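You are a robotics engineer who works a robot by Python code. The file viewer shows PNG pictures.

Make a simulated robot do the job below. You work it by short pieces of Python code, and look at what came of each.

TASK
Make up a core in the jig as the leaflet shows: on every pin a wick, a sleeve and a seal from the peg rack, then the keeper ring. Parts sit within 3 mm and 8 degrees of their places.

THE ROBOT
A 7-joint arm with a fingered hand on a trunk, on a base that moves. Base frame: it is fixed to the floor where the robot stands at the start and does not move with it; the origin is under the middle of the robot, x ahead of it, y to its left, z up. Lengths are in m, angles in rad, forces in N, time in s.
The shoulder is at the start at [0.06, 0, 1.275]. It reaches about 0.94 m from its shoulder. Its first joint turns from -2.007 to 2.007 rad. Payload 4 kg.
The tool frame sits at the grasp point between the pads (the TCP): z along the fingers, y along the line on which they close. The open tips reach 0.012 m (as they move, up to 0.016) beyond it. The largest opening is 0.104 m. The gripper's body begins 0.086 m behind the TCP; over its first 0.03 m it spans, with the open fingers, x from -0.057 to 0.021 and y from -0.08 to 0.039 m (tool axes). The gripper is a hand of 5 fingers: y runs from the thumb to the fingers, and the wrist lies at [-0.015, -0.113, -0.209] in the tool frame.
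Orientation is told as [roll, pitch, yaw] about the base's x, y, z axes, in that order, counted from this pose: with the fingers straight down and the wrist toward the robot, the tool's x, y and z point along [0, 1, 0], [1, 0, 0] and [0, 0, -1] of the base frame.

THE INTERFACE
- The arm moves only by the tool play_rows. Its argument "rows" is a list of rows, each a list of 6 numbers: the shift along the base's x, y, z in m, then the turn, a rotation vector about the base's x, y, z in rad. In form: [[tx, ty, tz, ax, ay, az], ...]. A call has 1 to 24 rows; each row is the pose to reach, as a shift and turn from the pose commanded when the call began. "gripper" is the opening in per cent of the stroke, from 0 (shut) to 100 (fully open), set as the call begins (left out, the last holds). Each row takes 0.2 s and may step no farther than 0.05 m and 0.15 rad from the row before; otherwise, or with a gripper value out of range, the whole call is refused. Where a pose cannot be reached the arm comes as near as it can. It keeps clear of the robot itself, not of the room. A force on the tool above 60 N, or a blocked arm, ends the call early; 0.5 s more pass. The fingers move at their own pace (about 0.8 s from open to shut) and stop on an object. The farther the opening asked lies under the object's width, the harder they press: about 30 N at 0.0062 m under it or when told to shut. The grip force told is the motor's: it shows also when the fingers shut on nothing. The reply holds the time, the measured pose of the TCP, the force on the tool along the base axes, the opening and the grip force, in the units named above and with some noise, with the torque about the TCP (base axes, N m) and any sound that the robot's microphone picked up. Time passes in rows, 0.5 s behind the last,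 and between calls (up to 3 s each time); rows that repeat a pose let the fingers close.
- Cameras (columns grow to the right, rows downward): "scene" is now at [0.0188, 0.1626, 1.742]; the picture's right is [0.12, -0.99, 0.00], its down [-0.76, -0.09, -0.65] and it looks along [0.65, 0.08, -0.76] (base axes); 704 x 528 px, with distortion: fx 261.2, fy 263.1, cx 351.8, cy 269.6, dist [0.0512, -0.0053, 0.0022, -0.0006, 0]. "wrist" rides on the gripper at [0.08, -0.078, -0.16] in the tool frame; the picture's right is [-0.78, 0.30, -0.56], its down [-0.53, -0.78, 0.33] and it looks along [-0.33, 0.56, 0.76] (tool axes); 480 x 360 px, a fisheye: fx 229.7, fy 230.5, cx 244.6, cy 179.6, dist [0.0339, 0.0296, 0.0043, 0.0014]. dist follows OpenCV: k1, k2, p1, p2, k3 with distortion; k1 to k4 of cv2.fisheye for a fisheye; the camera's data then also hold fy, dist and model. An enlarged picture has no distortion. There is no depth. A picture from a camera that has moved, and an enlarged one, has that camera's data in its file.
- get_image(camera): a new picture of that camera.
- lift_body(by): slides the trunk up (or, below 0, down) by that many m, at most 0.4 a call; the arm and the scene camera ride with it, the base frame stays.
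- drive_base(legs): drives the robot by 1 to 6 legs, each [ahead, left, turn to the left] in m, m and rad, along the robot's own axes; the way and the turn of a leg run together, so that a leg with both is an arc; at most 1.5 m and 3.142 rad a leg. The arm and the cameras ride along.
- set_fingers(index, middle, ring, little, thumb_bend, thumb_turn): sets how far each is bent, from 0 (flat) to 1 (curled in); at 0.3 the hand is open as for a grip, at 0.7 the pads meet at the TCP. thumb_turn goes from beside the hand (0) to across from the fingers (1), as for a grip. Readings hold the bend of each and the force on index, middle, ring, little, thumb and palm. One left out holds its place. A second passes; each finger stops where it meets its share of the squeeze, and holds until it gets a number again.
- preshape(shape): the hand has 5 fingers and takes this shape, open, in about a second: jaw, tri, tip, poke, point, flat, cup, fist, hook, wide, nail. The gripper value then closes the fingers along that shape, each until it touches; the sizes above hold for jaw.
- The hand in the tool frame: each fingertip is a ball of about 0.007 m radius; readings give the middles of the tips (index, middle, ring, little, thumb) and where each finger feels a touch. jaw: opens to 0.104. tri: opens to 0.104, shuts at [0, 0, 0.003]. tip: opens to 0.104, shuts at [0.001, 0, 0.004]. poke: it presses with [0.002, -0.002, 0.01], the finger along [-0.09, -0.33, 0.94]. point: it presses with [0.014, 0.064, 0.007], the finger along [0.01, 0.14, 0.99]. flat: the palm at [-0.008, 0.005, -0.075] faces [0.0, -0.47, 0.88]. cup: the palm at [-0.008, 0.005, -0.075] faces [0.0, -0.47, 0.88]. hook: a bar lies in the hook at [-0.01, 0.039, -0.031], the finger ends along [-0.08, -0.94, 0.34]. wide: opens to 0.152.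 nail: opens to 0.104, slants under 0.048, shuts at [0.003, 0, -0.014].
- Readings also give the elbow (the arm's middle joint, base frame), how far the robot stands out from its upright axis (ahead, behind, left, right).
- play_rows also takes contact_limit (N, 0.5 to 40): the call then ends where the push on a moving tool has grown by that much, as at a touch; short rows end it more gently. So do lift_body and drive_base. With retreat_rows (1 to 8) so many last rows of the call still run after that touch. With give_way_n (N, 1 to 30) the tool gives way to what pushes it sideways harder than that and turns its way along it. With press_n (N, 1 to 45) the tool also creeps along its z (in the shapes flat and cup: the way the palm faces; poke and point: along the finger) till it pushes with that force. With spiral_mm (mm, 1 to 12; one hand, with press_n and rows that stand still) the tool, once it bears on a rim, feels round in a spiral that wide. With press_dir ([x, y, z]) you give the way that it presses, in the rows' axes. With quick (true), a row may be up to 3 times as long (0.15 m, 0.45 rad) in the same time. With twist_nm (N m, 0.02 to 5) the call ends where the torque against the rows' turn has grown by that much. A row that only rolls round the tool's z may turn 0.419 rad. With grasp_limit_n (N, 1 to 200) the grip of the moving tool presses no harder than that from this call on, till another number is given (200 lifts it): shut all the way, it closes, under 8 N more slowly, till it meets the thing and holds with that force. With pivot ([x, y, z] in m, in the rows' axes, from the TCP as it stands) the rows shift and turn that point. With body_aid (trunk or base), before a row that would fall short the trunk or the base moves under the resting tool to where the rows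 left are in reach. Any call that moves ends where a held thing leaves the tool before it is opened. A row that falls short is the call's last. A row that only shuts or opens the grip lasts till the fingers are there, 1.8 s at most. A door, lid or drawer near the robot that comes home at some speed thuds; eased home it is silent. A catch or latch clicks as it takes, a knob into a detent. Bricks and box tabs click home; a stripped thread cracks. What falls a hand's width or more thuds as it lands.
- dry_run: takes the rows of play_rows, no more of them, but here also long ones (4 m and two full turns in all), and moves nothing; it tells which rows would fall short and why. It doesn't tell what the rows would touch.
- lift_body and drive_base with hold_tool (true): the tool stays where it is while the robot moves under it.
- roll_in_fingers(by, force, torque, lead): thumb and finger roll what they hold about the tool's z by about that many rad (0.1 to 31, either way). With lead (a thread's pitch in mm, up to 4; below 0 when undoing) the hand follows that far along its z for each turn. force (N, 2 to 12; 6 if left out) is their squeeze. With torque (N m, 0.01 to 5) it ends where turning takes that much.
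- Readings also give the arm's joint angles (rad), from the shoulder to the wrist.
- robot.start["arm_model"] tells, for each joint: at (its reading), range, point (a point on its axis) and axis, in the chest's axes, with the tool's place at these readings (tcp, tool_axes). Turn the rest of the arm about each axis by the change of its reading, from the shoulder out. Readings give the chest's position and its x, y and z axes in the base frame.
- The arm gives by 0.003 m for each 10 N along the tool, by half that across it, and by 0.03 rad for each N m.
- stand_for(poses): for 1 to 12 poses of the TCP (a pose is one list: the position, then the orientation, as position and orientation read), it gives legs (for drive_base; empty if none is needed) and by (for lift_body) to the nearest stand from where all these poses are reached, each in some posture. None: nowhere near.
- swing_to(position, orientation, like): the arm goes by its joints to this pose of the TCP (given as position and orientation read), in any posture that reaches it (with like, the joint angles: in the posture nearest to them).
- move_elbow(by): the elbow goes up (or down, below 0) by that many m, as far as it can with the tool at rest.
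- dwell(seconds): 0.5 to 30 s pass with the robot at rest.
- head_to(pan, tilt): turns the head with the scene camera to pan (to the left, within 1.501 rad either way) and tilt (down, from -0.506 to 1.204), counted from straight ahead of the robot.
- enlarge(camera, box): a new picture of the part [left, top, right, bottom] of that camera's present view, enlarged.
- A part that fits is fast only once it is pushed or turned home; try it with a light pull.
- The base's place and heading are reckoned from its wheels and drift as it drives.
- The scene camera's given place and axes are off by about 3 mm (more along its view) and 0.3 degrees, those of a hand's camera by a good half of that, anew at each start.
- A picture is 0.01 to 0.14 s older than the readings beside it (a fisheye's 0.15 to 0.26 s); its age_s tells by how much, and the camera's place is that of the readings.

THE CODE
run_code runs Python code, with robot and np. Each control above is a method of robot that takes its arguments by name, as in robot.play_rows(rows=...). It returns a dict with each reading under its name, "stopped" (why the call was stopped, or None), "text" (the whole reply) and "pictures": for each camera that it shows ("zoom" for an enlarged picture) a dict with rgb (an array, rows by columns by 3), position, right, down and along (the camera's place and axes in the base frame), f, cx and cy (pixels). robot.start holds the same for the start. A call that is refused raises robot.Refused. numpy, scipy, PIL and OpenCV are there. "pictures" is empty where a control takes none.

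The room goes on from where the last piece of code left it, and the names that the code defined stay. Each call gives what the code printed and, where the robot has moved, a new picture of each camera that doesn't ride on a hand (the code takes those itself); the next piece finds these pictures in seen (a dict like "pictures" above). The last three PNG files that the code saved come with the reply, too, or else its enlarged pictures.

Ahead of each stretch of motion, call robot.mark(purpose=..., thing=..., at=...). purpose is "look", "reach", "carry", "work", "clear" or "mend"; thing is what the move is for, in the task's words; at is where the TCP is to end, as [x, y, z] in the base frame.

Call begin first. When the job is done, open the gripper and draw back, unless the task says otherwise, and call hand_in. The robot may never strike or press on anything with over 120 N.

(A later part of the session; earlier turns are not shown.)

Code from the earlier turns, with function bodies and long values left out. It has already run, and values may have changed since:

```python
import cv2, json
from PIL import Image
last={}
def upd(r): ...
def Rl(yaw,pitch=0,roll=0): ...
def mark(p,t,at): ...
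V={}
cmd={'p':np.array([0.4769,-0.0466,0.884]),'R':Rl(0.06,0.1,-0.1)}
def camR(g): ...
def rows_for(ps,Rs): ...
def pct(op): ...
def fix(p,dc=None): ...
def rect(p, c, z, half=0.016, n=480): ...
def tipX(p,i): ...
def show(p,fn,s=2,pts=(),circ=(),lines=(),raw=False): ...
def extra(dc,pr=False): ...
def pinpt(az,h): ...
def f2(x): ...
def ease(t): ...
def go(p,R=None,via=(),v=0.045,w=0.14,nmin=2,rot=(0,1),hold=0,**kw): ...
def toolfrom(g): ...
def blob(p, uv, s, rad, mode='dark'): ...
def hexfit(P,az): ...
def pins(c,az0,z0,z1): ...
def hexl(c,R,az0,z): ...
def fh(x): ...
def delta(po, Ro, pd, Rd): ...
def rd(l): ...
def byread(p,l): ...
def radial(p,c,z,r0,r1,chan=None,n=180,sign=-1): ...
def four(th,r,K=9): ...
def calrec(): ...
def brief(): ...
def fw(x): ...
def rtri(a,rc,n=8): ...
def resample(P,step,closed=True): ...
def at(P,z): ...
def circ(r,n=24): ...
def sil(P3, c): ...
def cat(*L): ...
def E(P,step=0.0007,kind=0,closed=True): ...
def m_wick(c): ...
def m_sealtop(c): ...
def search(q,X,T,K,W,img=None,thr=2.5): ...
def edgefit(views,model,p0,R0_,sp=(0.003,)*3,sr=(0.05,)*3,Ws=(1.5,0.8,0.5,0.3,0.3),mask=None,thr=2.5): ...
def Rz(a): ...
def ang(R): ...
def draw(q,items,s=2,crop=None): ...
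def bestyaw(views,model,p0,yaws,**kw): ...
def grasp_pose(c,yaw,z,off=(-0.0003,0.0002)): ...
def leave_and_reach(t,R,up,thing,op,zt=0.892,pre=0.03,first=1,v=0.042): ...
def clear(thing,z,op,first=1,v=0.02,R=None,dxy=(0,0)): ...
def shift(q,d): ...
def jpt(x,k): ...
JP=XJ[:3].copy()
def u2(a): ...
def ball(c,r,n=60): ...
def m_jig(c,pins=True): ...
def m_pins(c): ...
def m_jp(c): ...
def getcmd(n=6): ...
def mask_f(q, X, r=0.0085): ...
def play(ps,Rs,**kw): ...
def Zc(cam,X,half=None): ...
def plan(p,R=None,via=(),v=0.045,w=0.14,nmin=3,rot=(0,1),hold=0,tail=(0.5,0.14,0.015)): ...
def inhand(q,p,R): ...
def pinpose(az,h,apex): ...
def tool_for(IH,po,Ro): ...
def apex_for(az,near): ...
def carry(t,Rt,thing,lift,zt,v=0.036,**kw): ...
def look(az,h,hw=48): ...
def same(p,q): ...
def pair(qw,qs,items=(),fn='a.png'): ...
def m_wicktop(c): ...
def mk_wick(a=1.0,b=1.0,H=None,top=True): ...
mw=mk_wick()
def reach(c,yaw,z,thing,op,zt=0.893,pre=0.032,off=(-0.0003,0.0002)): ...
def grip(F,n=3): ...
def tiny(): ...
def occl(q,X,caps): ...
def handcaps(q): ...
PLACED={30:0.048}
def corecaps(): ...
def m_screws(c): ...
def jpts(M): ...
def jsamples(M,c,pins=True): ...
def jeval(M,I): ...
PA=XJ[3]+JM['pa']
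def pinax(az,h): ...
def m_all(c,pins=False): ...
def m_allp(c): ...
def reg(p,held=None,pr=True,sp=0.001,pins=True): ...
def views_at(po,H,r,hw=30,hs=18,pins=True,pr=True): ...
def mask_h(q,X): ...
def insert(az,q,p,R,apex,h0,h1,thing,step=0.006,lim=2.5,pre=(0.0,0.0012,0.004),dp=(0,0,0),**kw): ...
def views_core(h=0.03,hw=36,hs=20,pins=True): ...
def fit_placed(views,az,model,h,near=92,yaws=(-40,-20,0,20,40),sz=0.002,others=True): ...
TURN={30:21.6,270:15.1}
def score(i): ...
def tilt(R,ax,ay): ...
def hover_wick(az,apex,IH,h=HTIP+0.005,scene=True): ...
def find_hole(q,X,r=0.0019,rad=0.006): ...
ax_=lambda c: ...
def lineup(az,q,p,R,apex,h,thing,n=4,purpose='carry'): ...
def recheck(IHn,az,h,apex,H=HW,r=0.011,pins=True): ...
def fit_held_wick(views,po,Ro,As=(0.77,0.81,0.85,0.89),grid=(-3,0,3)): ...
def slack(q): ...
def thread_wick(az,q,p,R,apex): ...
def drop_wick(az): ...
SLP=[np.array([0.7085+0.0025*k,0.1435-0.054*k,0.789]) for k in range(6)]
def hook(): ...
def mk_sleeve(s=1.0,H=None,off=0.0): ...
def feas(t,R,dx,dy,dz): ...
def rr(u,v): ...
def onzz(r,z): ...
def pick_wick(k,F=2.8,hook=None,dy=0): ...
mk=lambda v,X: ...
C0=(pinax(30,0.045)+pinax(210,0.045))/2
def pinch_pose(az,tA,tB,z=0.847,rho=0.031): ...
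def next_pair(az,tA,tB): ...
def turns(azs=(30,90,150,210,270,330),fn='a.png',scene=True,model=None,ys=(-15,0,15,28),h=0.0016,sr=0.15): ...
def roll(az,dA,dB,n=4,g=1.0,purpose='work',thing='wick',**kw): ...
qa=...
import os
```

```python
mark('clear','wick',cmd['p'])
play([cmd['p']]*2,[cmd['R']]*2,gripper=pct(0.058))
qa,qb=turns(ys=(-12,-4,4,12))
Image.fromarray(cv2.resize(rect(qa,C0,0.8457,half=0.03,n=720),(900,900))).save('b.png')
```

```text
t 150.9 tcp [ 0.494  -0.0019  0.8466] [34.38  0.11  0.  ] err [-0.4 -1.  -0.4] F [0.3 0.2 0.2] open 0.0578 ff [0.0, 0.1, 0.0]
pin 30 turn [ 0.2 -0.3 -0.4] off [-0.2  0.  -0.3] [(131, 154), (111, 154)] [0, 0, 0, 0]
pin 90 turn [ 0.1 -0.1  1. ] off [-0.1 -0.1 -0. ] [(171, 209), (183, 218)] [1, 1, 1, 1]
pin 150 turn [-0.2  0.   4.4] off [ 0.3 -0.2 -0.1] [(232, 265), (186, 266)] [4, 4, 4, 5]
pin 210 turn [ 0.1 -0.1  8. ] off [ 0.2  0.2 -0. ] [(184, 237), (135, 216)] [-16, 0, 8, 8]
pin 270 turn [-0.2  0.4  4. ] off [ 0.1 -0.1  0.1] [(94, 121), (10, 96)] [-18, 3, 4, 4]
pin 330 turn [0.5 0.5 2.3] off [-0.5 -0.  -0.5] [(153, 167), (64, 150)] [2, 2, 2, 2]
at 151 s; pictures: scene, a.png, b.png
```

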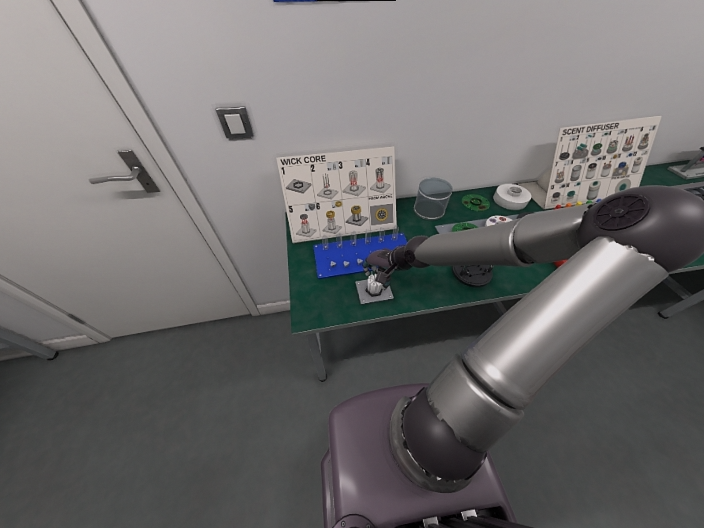

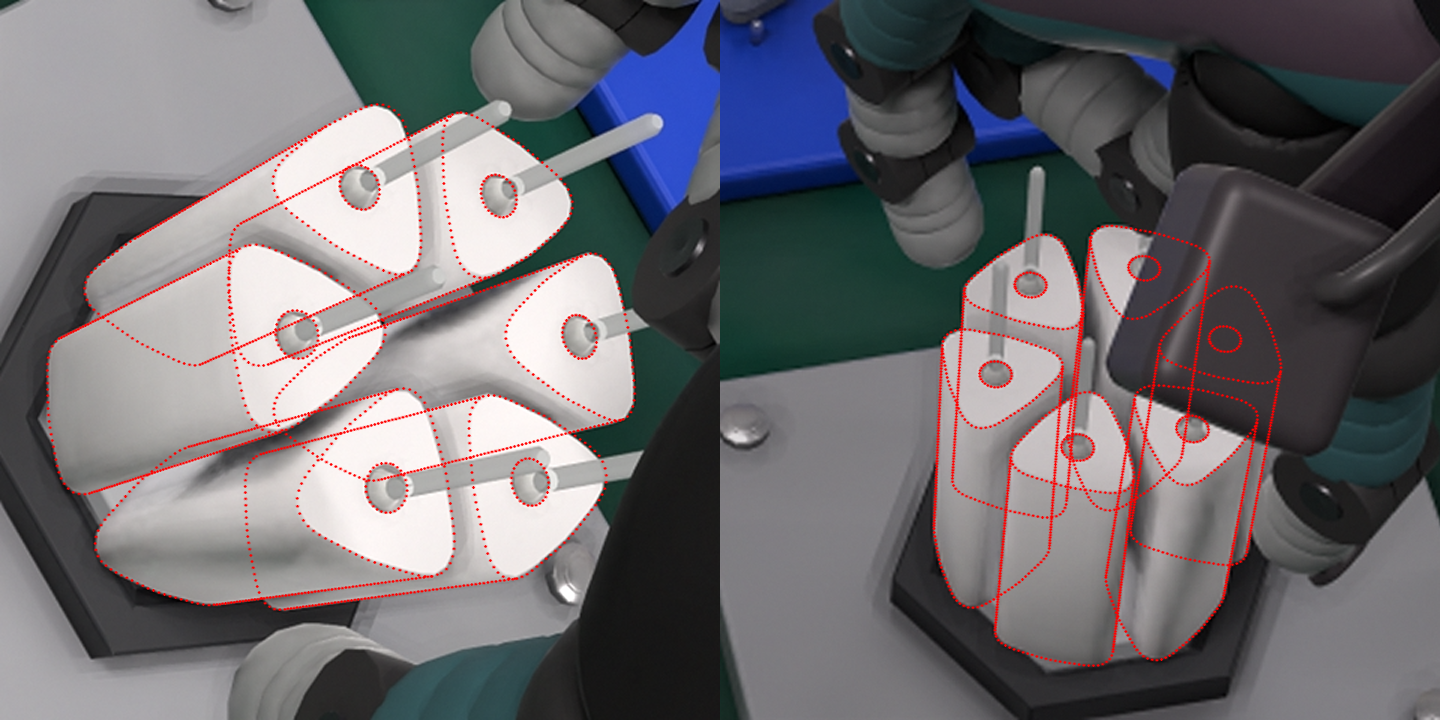

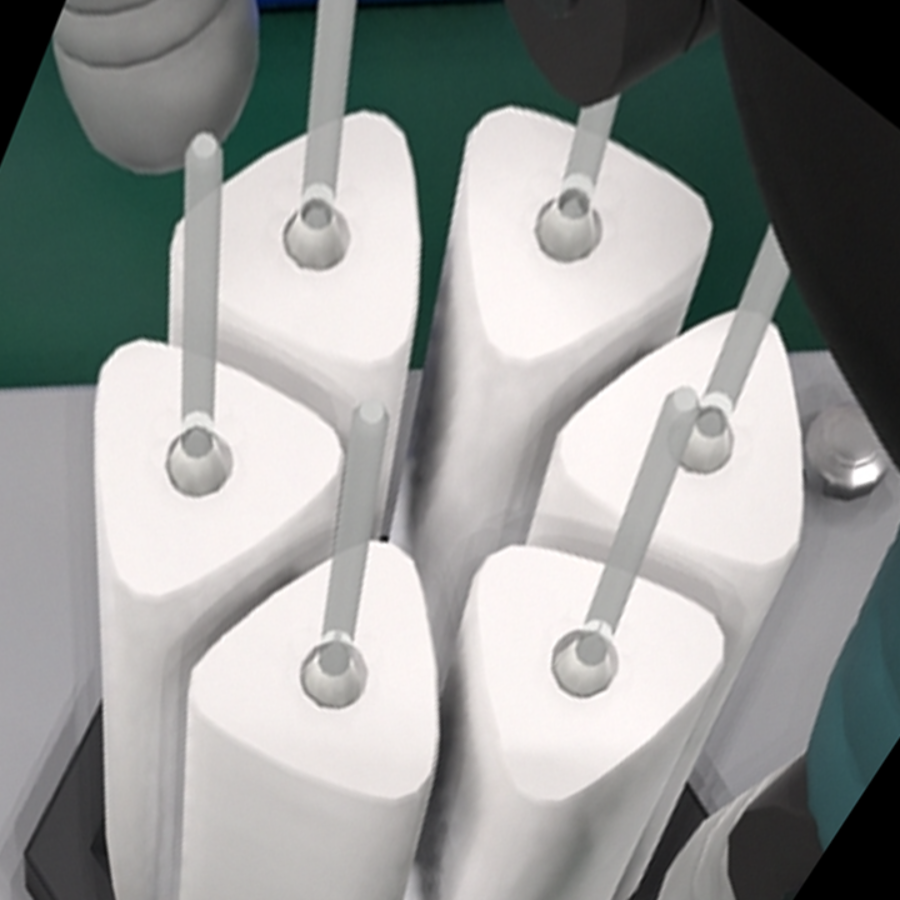

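```python
c=qa['R'].T@(pinax(210,0.045)-qa['tcp']); th=np.array(last['fingertips'][4]); print('pin in tool',np.round(c*1000,1),'thumb',th,'index',last['fingertips'][0],last['opening'])
op=0.052; thy=th[1]+(last['opening']-op)/2
dy=(c[1]-0.0068-0.007+0.0007)-thy; dx=c[0]-0.0009-th[0]; print(dx,dy)
x,y=cmd['R'][:,0],cmd['R'][:,1]; p0=cmd['p'].copy(); t=p0+x*dx+y*dy
mark('work','wick',t)
play([p0+x*(dx-0.0006)+y*dy*0.4,p0+x*dx+y*dy*0.8,t,t],[cmd['R']]*4,gripper=pct(op))
qa,qb=turns((210,30),ys=(-4,4,12))
```

```text
pin in tool [  0.7 -16.4   3.1] thumb [-0.0004 -0.0372  0.0023] index [-0.0003, 0.036, 0.003] 0.0578
0.00021713576866082659 0.004836778042792304
t 152.0 tcp [0.499  0.0017 0.8463] [34.38  0.11 -0.06] err [ 0.8 -0.4 -0.7] F [-0.4  0.1  0.8] open 0.0525 ff [0.0, 0.0, 0.5]
  > touch: [-, -, -, -, [0.0015, -0.0267, 0.0027]]
pin 210 turn [0.1 0.2 6.3] off [-0.   0.1  0.1] [(106, 139), (55, 147)] [6, 6, 6]
pin 30 turn [ 0.2  0.  -0. ] off [-0.3 -0.2 -0.1] [(121, 155), (94, 155)] [0, 0, 0]
at 152 s; pictures: scene, a.png
```

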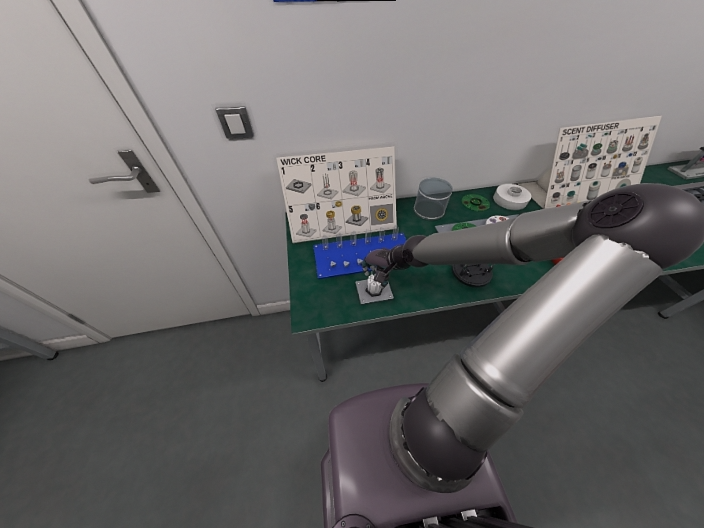

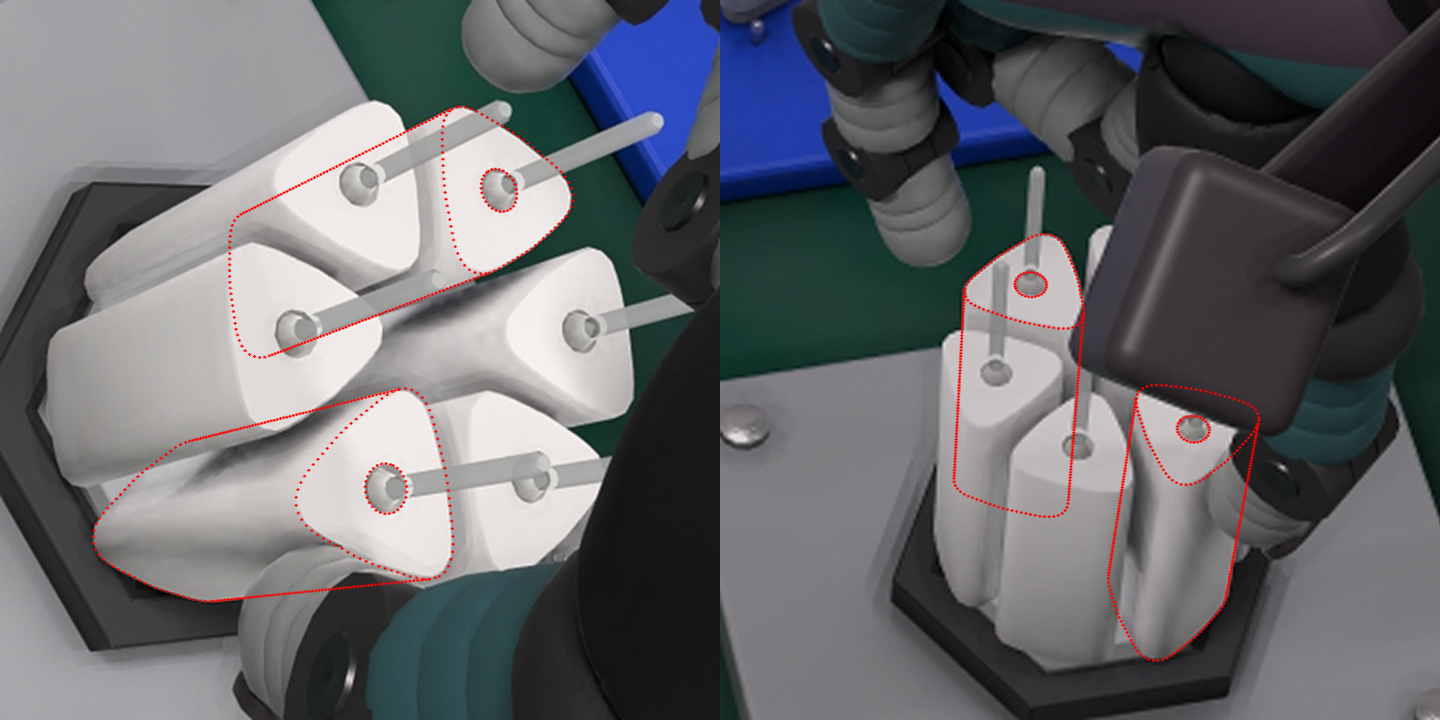

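```python
p0=cmd['p'].copy(); mark('work','wick',p0+x*0.0009)
play([p0+x*d for d in (0.0005,0.0009,0.0009)],[cmd['R']]*3)
qa,qb=turns((210,),ys=(-8,-2,4,10))
```

```text
t 152.8 tcp [0.4976 0.0022 0.8469] [34.38  0.11  0.  ] err [-0.2 -0.6 -0.1] F [-0.6  0.5  0. ] open 0.0523 ff [0.1, 0.0, 0.7]
  > touch: [-, -, -, -, [0.0, -0.0281, 0.0028]]
pin 210 turn [ 0.1 -0.3  0.4] off [0.3 0.1 0. ] [(100, 157), (60, 160)] [0, 1, 1, 1]
at 153 s; pictures: scene, a.png
```

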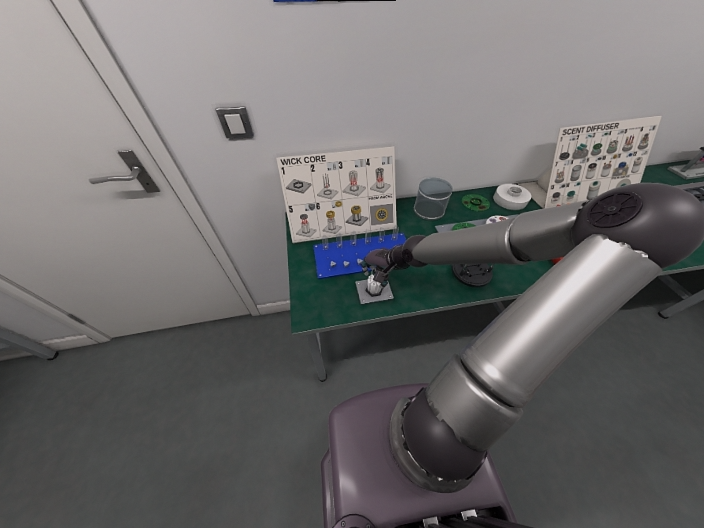

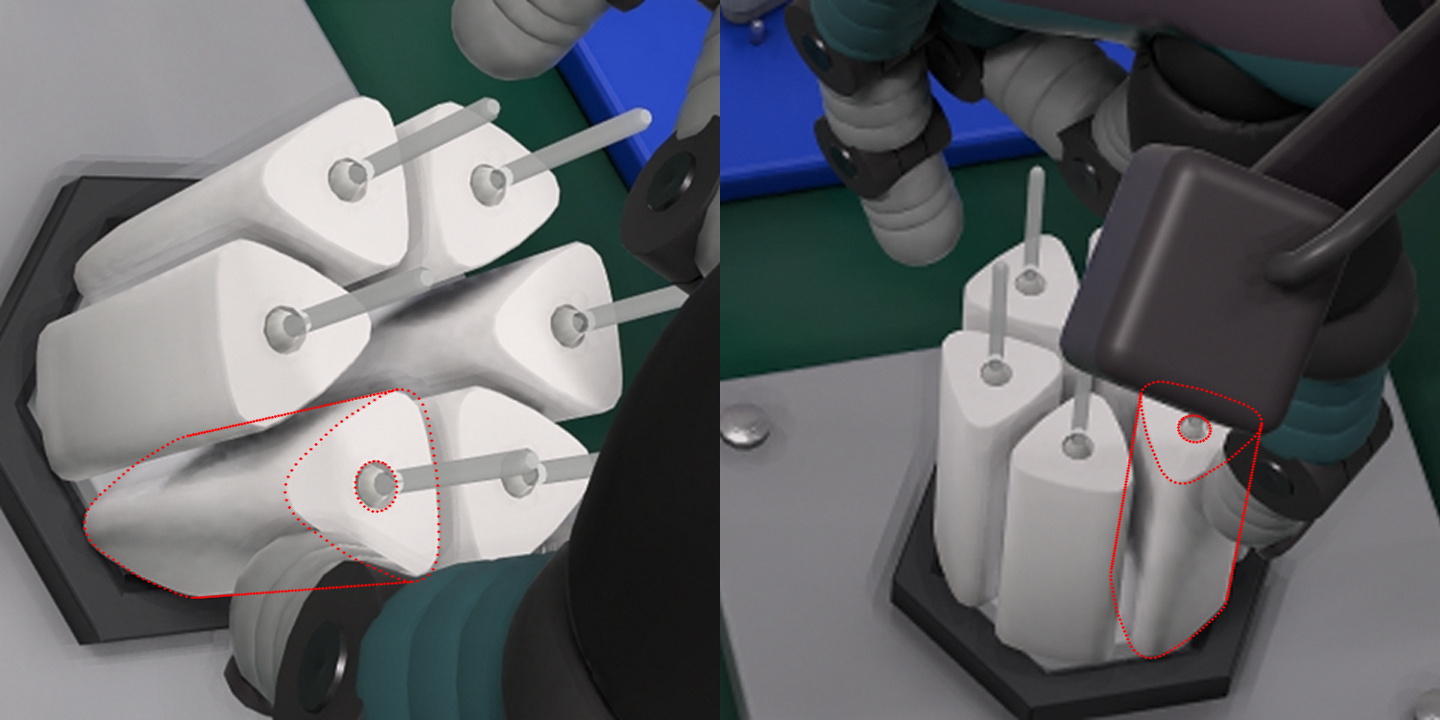

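```python
ks=['SLw0','SLw1','SLw2','SLw3','SLw4','H_sl1']
ims=[cv2.resize(V[k]['rgb'],(480,480),interpolation=cv2.INTER_CUBIC) if k in V else np.zeros((480,480,3),np.uint8) for k in ks]
Image.fromarray(np.vstack([np.hstack(ims[:3]),np.hstack(ims[3:])])).save('a.png')
for k in range(6): V['SLt%d'%k]=Zc('scene',SLP[k]+[0,0,0.03],18)
ims=[cv2.resize(V['SLs%d'%k]['rgb'][:,88:616],(480,480),interpolation=cv2.INTER_CUBIC) for k in range(5)]+[cv2.resize(V['SLt5']['rgb'][:,88:616],(480,480),interpolation=cv2.INTER_CUBIC)]
Image.fromarray(np.vstack([np.hstack(ims[:3]),np.hstack(ims[3:])])).save('b.png')
```

```text
at 153 s; pictures: a.png, b.png
```

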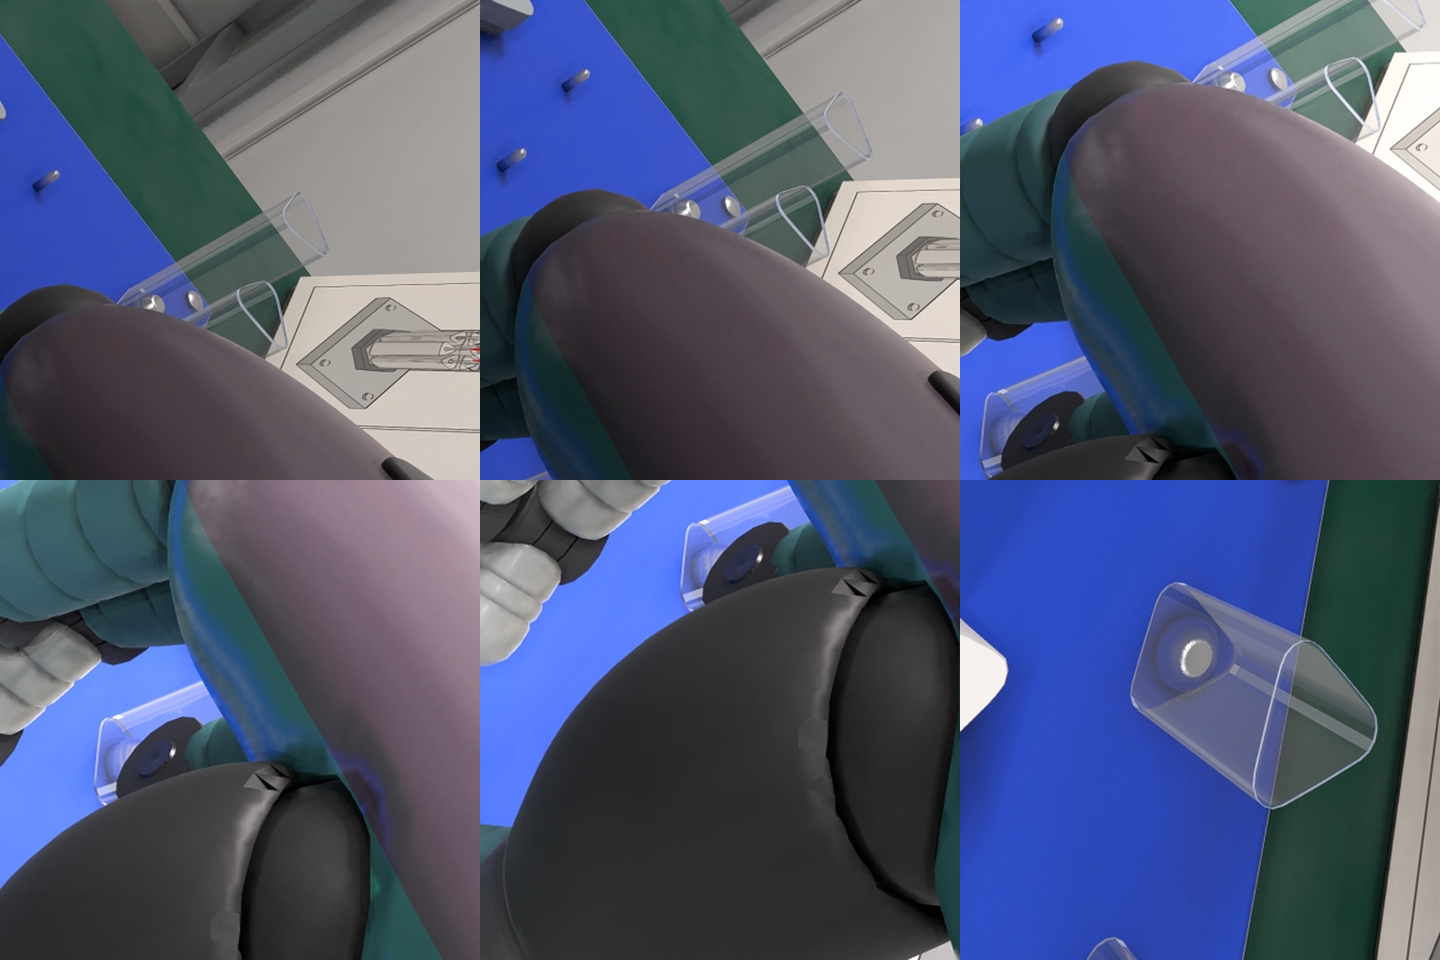

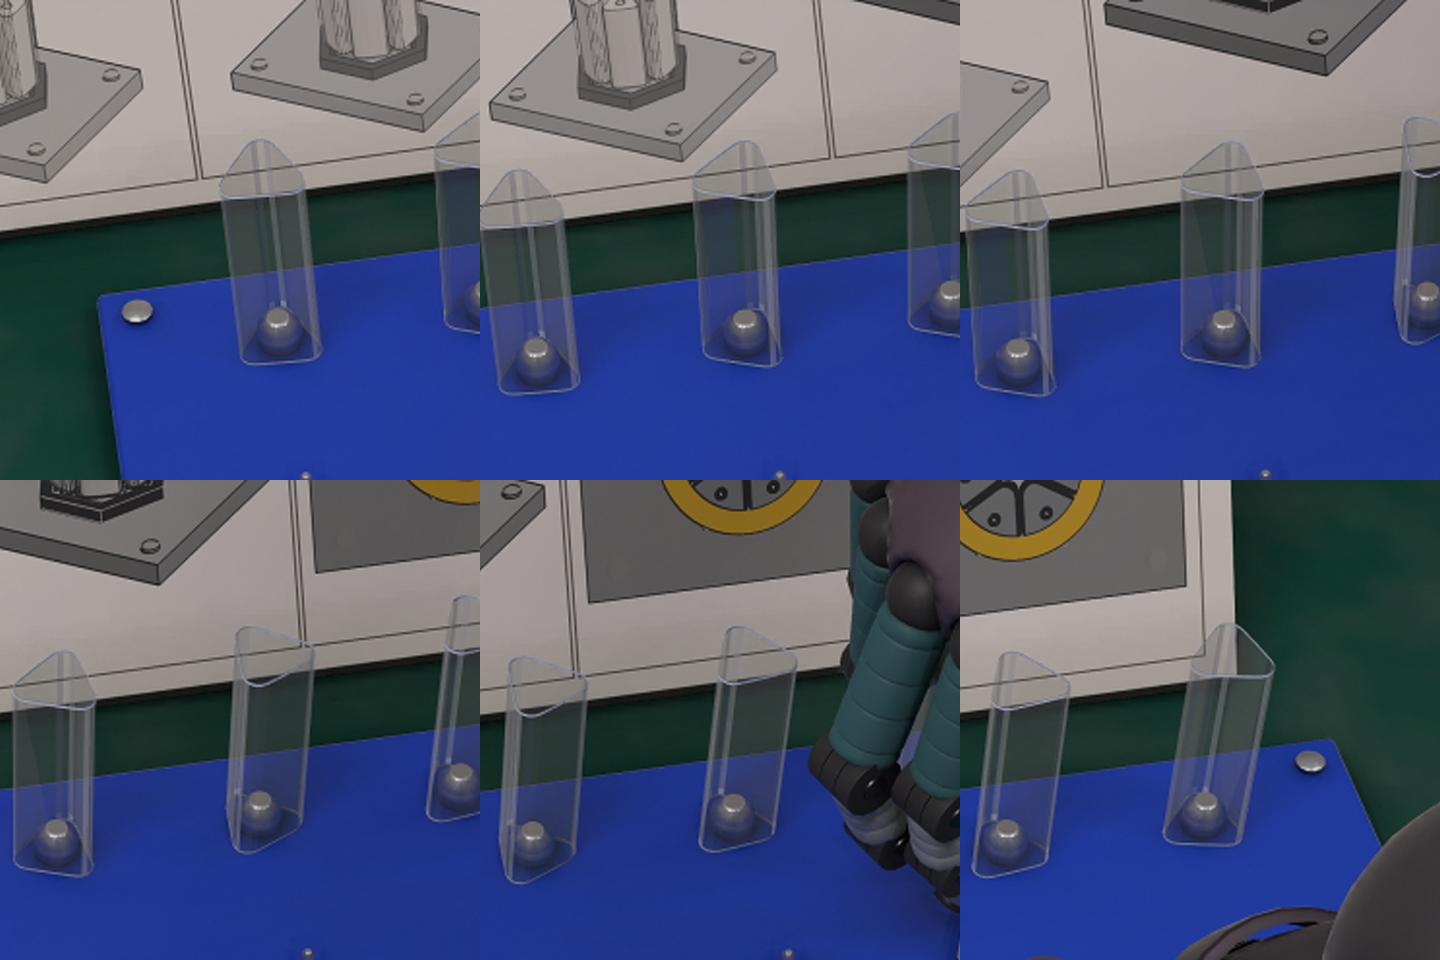

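```python
def ctri(a,R,rc,n=10,m=10):
    # convex rounded triangle, corner on +x
    c=R-rc; # side arc: centre at distance (Rs-a) behind the middle
    # tangency: |C-corner centre| = Rs-rc
    k=a-rc; den=2*k-c
    Rs=1e3 if den<1e-7 else ((c*c-k*k)/den+a)
    d=Rs-a; beta=np.arctan2(c*np.sin(np.pi/3),d+c/2); P=[]
    for j in range(3):
        t=j*2*np.pi/3; u=np.array([np.cos(t),np.sin(t)])
        for w in np.linspace(-(np.pi/3-beta),np.pi/3-beta,n): P.append(c*u+rc*np.array([np.cos(t+w),np.sin(t+w)]))
        s=t+np.pi/3; C=-d*np.array([np.cos(s),np.sin(s)])
        for w in np.linspace(-beta,beta,m+2)[1:-1]: P.append(C+Rs*np.array([np.cos(s+w),np.sin(s+w)]))
    return np.array(P)
def mk_sleeve(P,H,bottom=True,top=True,silh=False,Po=None,front=False):
    def mdl(c):
        L=[]
        if top: L.append(E(at(P,H),0.0005,kind=1))
        if bottom:
            X,T,K=E(at(P,0.0001),0.0005,kind=1)
            if front: n=np.c_[T[:,1],-T[:,0],0*K]; k=((c-X)*n).sum(1)>0; X,T,K=X[k],T[k],K[k]
            L.append((X,T,K))
        return cat(*L)
    return mdl
qw=fix(V['H_sl1']); qs=fix(V['SLs0']); res=[]
for H in (0.056,0.057,0.058,0.059,0.060):
    p,R,i=edgefit([qs],mk_sleeve(ctri(0.0076,0.011,0.0036),H,front=True),[0.7078,0.1437,0.789],Rz(-2),sp=(.002,.002,.0001),sr=(.001,.001,.1),Ws=(1.5,1,.5,.3,.3),thr=1.2); print(H,np.round(p,4),np.round(ang(R)[2],1),i['in'])
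im=rect(qw,[0.7085,0.1435],0.847,half=0.018,n=720); Image.fromarray(np.hstack([im,rect(qw,[0.7085,0.1435],0.789,half=0.018,n=720)])).save('a.png')
```

```text
0.056 [0.7077 0.1439 0.789 ] -2.1 [(50, 170)]
0.057 [0.7078 0.1439 0.789 ] -2.0 [(47, 170)]
0.058 [0.7077 0.1438 0.789 ] -2.1 [(50, 170)]
0.059 [0.708  0.1444 0.789 ] -5.2 [(32, 169)]
0.06 [0.7077 0.1449 0.789 ] -1.8 [(84, 170)]
at 153 s; pictures: a.png
```

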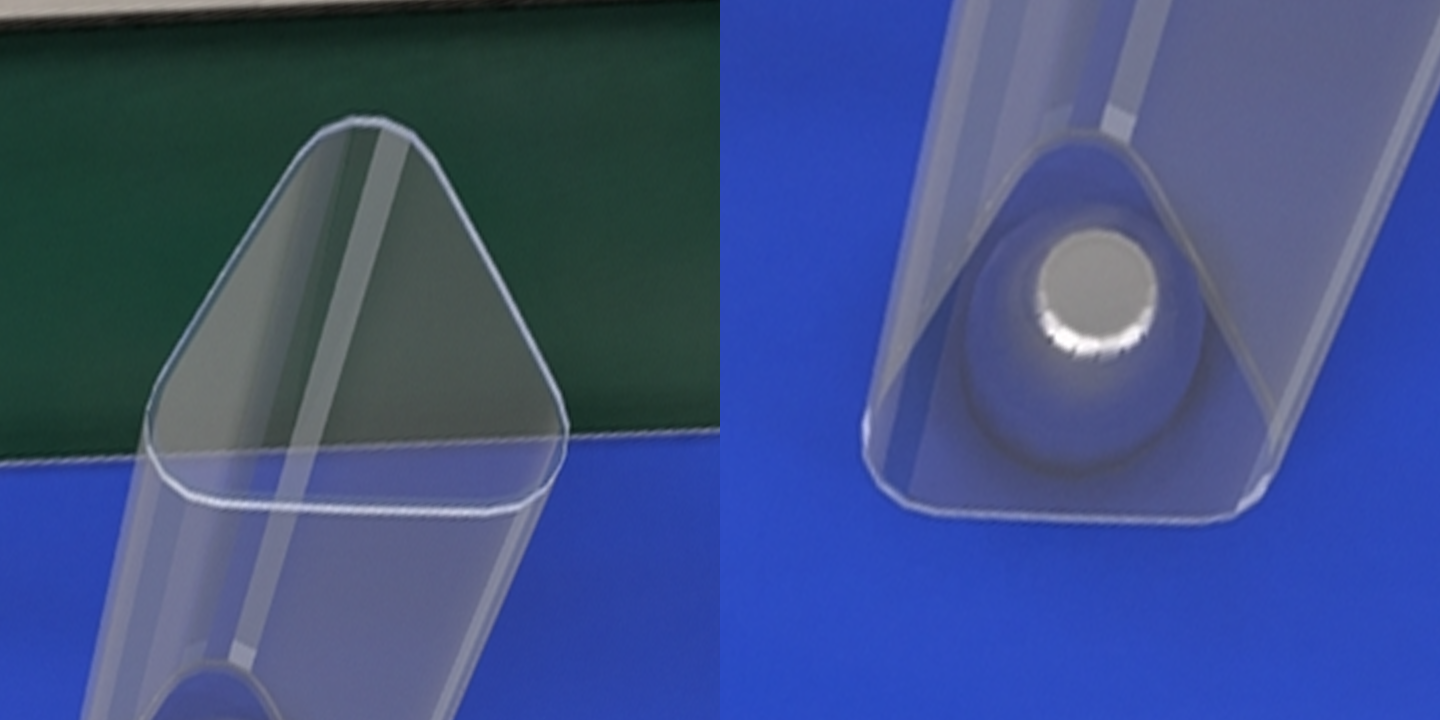

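```python
def nin(o): return sum(x[0] for x in o[2]['in'])
out=[]
for H in (0.059,0.0595,0.060,0.0605,0.061,0.062):
  for a in (0.0074,0.0076,0.0078):
    for rc in (0.0036,0.004,0.0044):
        o=edgefit([qw],mk_sleeve(rtri(a,rc),H,front=True),[0.7075,0.1438,0.789],Rz(-2),sp=(.002,.002,.0007),sr=(.01,.01,.1),Ws=(1.2,.6,.3),thr=1.2); out.append((nin(o),H,a,rc,o))
out.sort(key=lambda o:-o[0])
for o in out[:10]: print(o[:4],np.round(o[4][0],4),np.round(ang(o[4][1]),1),round(o[4][2]['cost'],2))
_,_,aS,rS,o=out[0]
for H in (0.059,0.0595,0.060,0.0605,0.061,0.062):
    L=[]
    for k,y in ((0,-2),(1,-20),(2,-19),(3,35),(4,15),(5,-10)):
        q=fix(V['SLs%d'%k] if k<5 else V['SLt5'])
        L.append(nin(edgefit([q],mk_sleeve(rtri(aS,rS),H,front=True),SLP[k],Rz(y),sp=(.002,.002,.0001),sr=(.001,.001,.2),Ws=(2,1,.5,.3,.3),thr=1.2)))
    print(H,L)
Image.fromarray(draw(qw,[(mk_sleeve(rtri(aS,rS),out[0][1]),o[0],o[1])],2)).save('a.png')
```

```text
(170, 0.0595, 0.0078, 0.004) [0.7087 0.1436 0.7882] [-0.1 -0.2 -1.9] 4.8
(168, 0.059, 0.0078, 0.004) [0.7085 0.1436 0.7887] [-0.1  0.  -1.9] 3.45
(168, 0.06, 0.0078, 0.004) [0.7089 0.1436 0.7877] [-0.1 -0.4 -1.9] 6.51
(165, 0.0605, 0.0078, 0.004) [0.709  0.1435 0.7873] [-0.1 -0.6 -1.9] 9.0
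(161, 0.062, 0.0076, 0.004) [0.708  0.1439 0.7894] [-0.3 -1.4 -1.9] 7.86
(158, 0.0605, 0.0076, 0.004) [0.7076 0.144  0.7907] [-0.1 -0.8 -1.9] 9.54
(158, 0.061, 0.0076, 0.004) [0.7077 0.144  0.7903] [-0.2 -1.  -1.9] 8.31
(151, 0.06, 0.0076, 0.004) [0.7075 0.1441 0.7909] [-0.1 -0.6 -1.9] 11.57
(150, 0.061, 0.0078, 0.004) [0.7092 0.1435 0.787 ] [-0.2 -0.8 -1.9] 11.74
(147, 0.059, 0.0076, 0.004) [0.7081 0.1439 0.7892] [ 0.5 -0.  -1.8] 3.71
0.059 [45, 47, 47, 70, 60, 74]
0.0595 [73, 76, 82, 86, 79, 110]
0.06 [91, 60, 62, 59, 79, 87]
0.0605 [60, 54, 46, 52, 60, 74]
0.061 [80, 102, 89, 44, 71, 74]
0.062 [64, 68, 69, 65, 59, 56]
at 153 s; pictures: a.png
```

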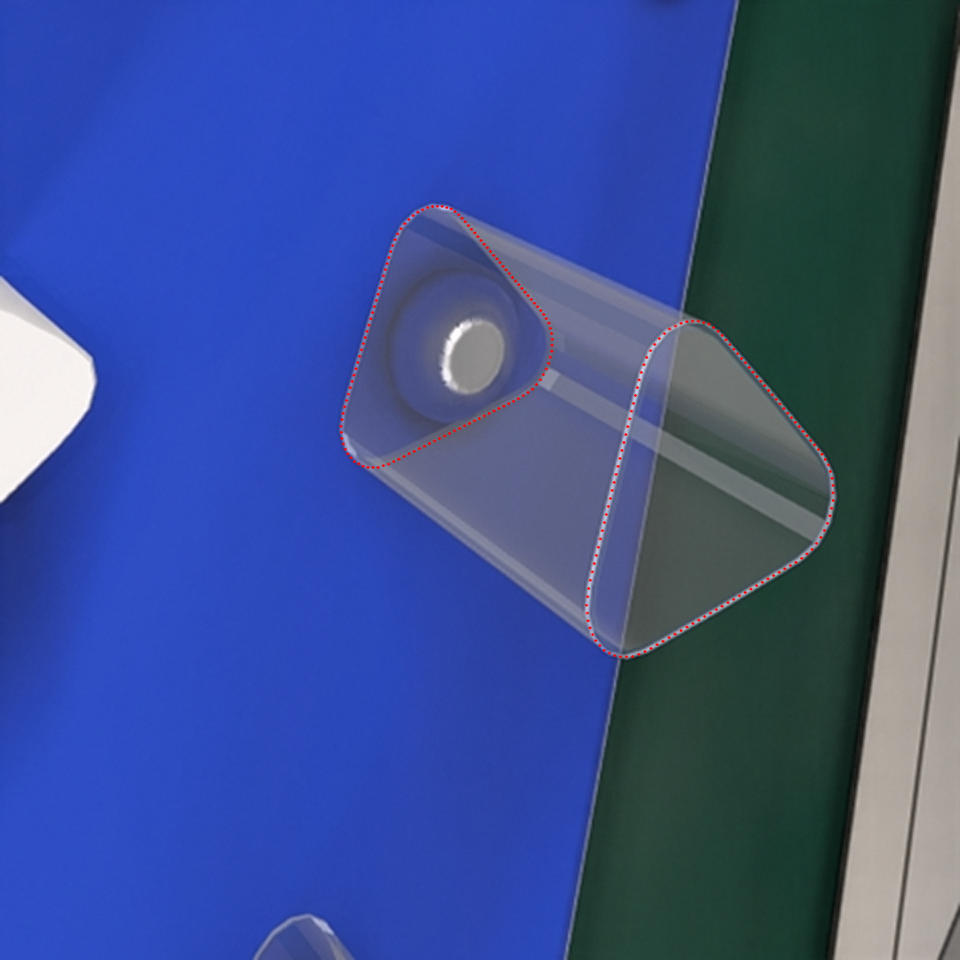

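```python
HS=0.0594; PS=rtri(0.00772,0.00395); ms=mk_sleeve(PS,HS,front=True); SLV={}; ims=[]
for k,y in ((0,-2),(1,-20),(2,-19),(3,35),(4,15),(5,-10)):
    q=fix(V['SLs%d'%k] if k<5 else V['SLt5'])
    o=max([edgefit([q],ms,SLP[k]+[dx,0,0],Rz(y+dy),sp=(.002,.002,.0001),sr=(.003,.003,.2),Ws=(1.5,1,.5,.3,.3),thr=1.2) for dx in (-0.001,0,0.001) for dy in (-5,5)],key=nin)
    SLV[k]=(o[0],Rz(ang(o[1])[2])); print(k,np.round(o[0],4),np.round(ang(o[1]),1),o[2]['in']); ims.append(draw(q,[(ms,o[0],o[1])],2)[220:900,584:824])
Image.fromarray(np.hstack(ims)).save('a.png')
```

```text
0 [0.7081 0.1426 0.789 ] [ 0.   0.1 -2.2] [(68, 178)]
1 [0.7106 0.0896 0.789 ] [  0.   0. -20.] [(80, 177)]
2 [0.7131 0.0356 0.789 ] [ -0.    0.  -20.1] [(82, 180)]
3 [ 0.7156 -0.0187  0.789 ] [-0.   0.  26.4] [(91, 204)]
4 [ 0.7183 -0.0725  0.789 ] [-0.   0.  12.7] [(79, 204)]
5 [ 0.7207 -0.1265  0.789 ] [ -0.    0.  -10.5] [(113, 180)]
at 153 s; pictures: a.png
```

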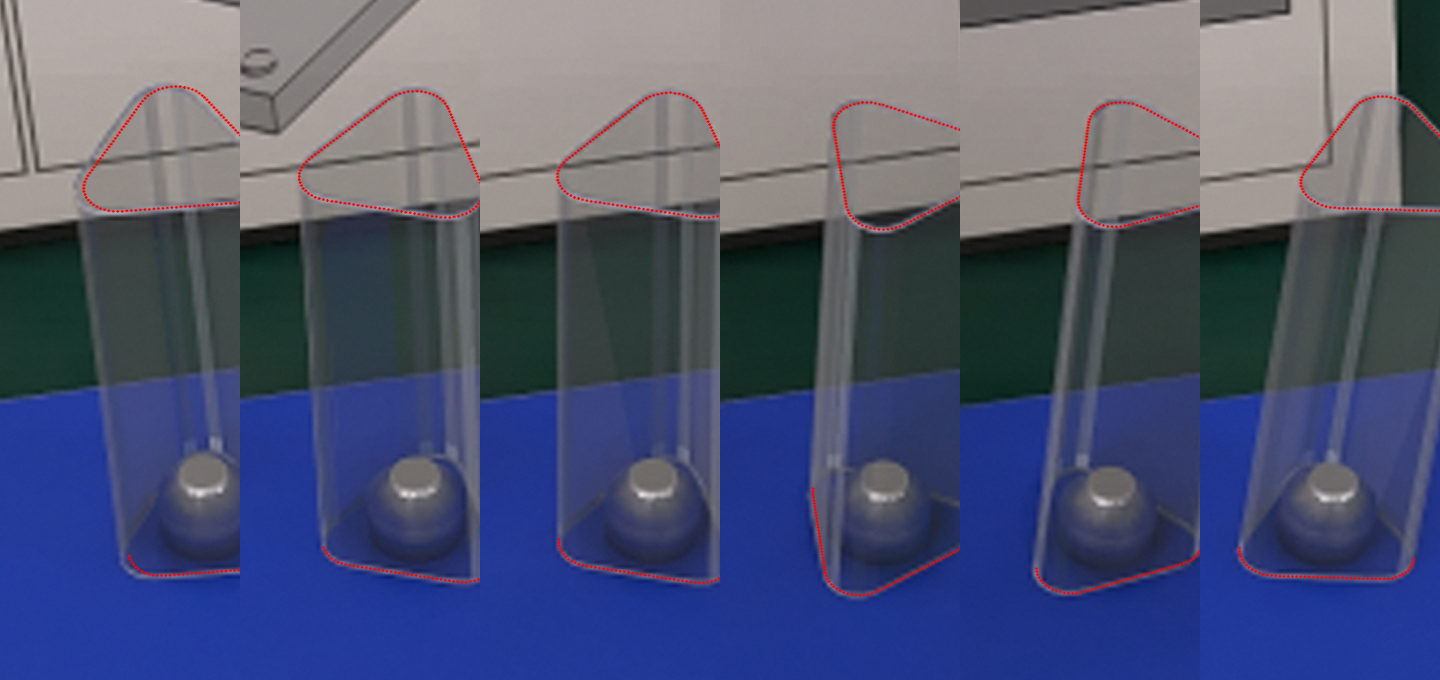

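```python
ZS=0.8458; NS=np.array([-0.0008,0.0002])
k=1; t,R_=grasp_pose(SLV[k][0],ang(SLV[k][1])[2],ZS,NS); p0=cmd['p'].copy(); t1=t+[0,0,0.035]
ps,Rs=plan(t1,R_,via=[p0+[-0.002,-0.002,0.018],p0+[0,0,0.046],(p0+t1)/2+[0,0,0.036]],rot=(0.3,0.95),v=0.044)
d=robot.dry_run(rows=rows_for([p0]+ps,[cmd['R']]+Rs))['text']; print(d[:40],len(ps))
if d.startswith('every'):
    mark('clear','wick',p0+[0,0,0.046]); mark('reach','sleeve',t)
    play([p0]+ps,[cmd['R']]+Rs,gripper=pct(0.064))
    upd(robot.preshape(shape='tri'))
    q=fix(Zc('wrist',SLV[k][0]+[0,0,0.035],32)); V['S1pre']=q
    o=max([edgefit([q],ms,SLV[k][0]+[dx,dy,0],SLV[k][1],sp=(.002,.002,.0007),sr=(.005,.005,.1),Ws=(2,1,.5,.3,.3),thr=1.2,mask=mask_h) for dx in (-0.001,0.001) for dy in (-0.001,0.001)],key=nin)
    print(np.round((o[0]-SLV[k][0])*1000,1),np.round(ang(o[1]),1),o[2]['in']); Image.fromarray(draw(q,[(ms,o[0],o[1])],2)).save('a.png')
    qs=reg(Zc('scene',JP+[0,0,0.025],30),pr=False); qb=same(Zc('scene',JP+[0,0,0.03],16),qs)
    for a in PLACED: fit_placed([qb],a,mw,0.0016,yaws=(-8,0,8),sz=0.0005)
```

```text
every row is in reach
fingertips at the  14
t 157.2 tcp [0.7122 0.092  0.8809] [-20.     0.23   0.  ] err [1.5 1.6 0.1] F [0.1 0.1 0.1] open 0.0635 ff [0.1, 0.0, 0.1]
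[-1.  -1.5  0.6] [ -0.3  -0.3 -20.1] [(197, 204)]
Traceback (most recent call last):
  File "code123", line 13, in <module>
    for a in PLACED: fit_placed([qb],a,mw,0.0016,yaws=(-8,0,8),sz=0.0005)
                     ~~~~~~~~~~^^^^^^^^^^^^^^^^^^^^^^^^^^^^^^^^^^^^^^^^^^
  File "code72", line 12, in fit_placed
    out=[edgefit(views,model,pd,Rd@Rz(a),sp=(.0005,.0005,sz),sr=(.01,.01,.3),Ws=(2,1,.5,.3,.3),thr=1.5,mask=mk) for a in yaws]
         ~~~~~~~^^^^^^^^^^^^^^^^^^^^^^^^^^^^^^^^^^^^^^^^^^^^^^^^^^^^^^^^^^^^^^^^^^^^^^^^^^^^^^^^^^^^^^^^^^^^^^^
  File "code45", line 76, in edgefit
    s=least_squares(f,x,x_scale=sig); x=s.x
  File "code45", line 75, in f
    e=np.concatenate(res(x)); return np.r_[np.sign(e)*np.sqrt(np.log1p((e/c)**2))*c*np.sqrt(ww)/0.25,x/sig]
ValueError: need at least one array to concatenate
at 159 s; pictures: scene, a.png
```

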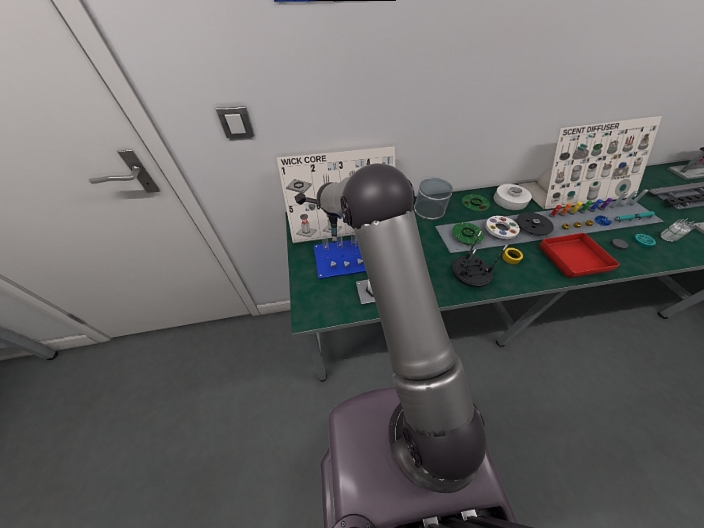

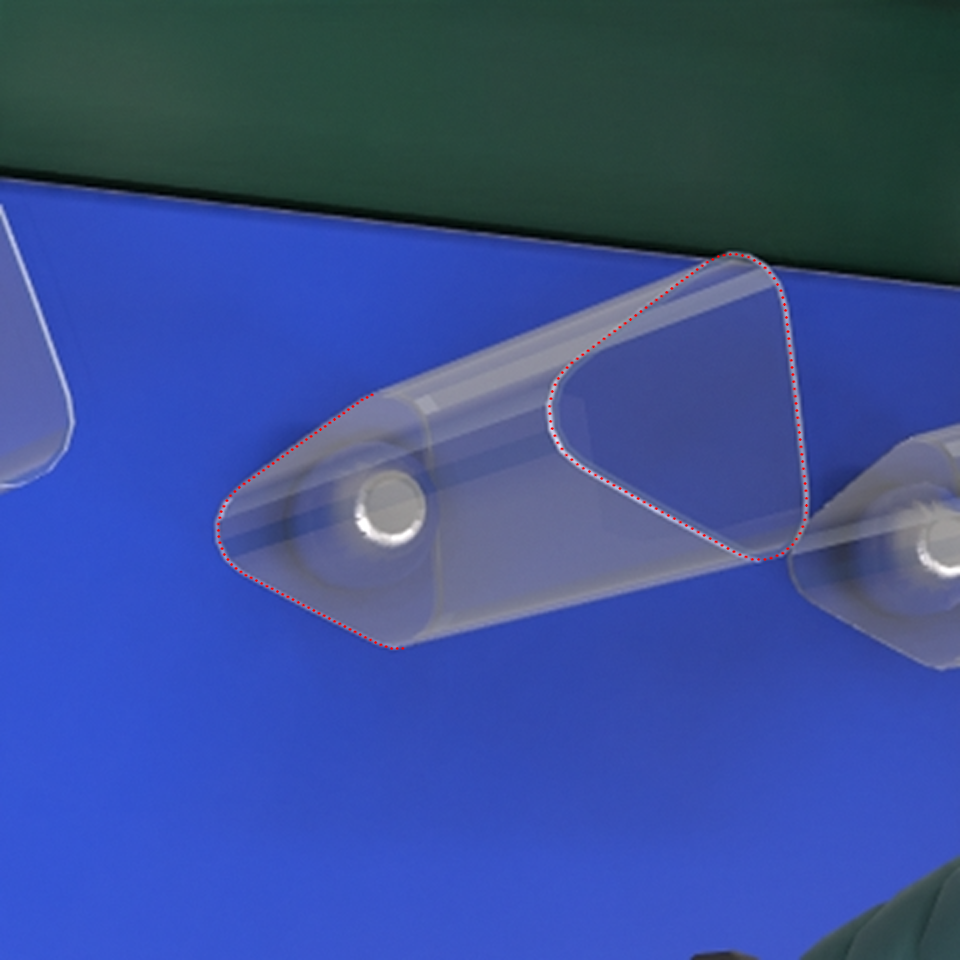

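```python
go(t-np.array([0.0004,0.0006,0]),R_,v=0.015,gripper=pct(0.032))
def mk_sl(a=0.00772,rc=0.00395,H=None,w=0.00015,rim=0):
    H=H or HS; P=rtri(a,rc); Po=rtri(a+w,rc+w)
    def mdl(c):
        X,T,K=E(sil(np.vstack([at(Po,0),at(Po,H)]),c),0.0006); k=X[:,2]<H-0.001; X,T,K=X[k],T[k],K[k]
        if rim:
            k=X[:,2]>0.0003; X,T,K=X[k],T[k],K[k]
            X2,T2,K2=E(at(P,0.0001),0.0005,kind=1); n=np.c_[T2[:,1],-T2[:,0],0*K2]; k=((c-X2)*n).sum(1)>0
            return cat(E(at(P,H),0.0005,kind=1),(X,T,K),(X2[k],T2[k],K2[k]))
        return cat(E(at(P,H),0.0005,kind=1),(X,T,K))
    return mdl
msl=mk_sl()
q=fix(Zc('wrist',SLV[k][0]+[0,0,0.035],42)); V['S1at']=q
for m_ in (ms,msl):
    o=max([edgefit([q],m_,SLV[k][0]+[dx,dy,0],SLV[k][1],sp=(.002,.002,.0007),sr=(.005,.005,.1),Ws=(2,1,.5,.3,.3),thr=1.2,mask=mask_h) for dx in (-0.001,0.001) for dy in (-0.001,0.001)],key=nin)
    print(np.round((o[0]-SLV[k][0])*1000,1),np.round(ang(o[1]),1),o[2]['in'],'in tool',np.round(inhand(q,o[0]+o[1]@[0,0,HS],o[1])[0]*1000,1),np.round(inhand(q,o[0],o[1])[0]*1000,1))
Image.fromarray(draw(q,[(msl,o[0],o[1])],2)).save('a.png'); print(last['fingertips'])
```

```text
t 163.2 tcp [0.7113 0.0891 0.8461] [-20.     0.23   0.  ] err [ 1.  -0.7  0.3] F [-0.2 -0.3  1.1] open 0.032 ff [0.0, 0.1, 0.0]
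[-0.5 -0.8  0.8] [ -0.3  -0.2 -20. ] [(166, 175)] in tool [-0.7 -0.1 -3.4] [-1.   0.1 56. ]
[-0.5 -0.9  0.4] [ -0.1  -0.2 -20.8] [(226, 293)] in tool [-0.9  0.  -3. ] [-1.1  0.2 56.4]
[[0.0083, 0.023, 0.0038], [-0.0091, 0.0234, 0.0038], [-0.0251, -0.0064, -0.0558], [-0.0364, -0.0081, -0.0624], [0.0002, -0.0243, 0.0027]]
at 163 s; pictures: scene, a.png
```

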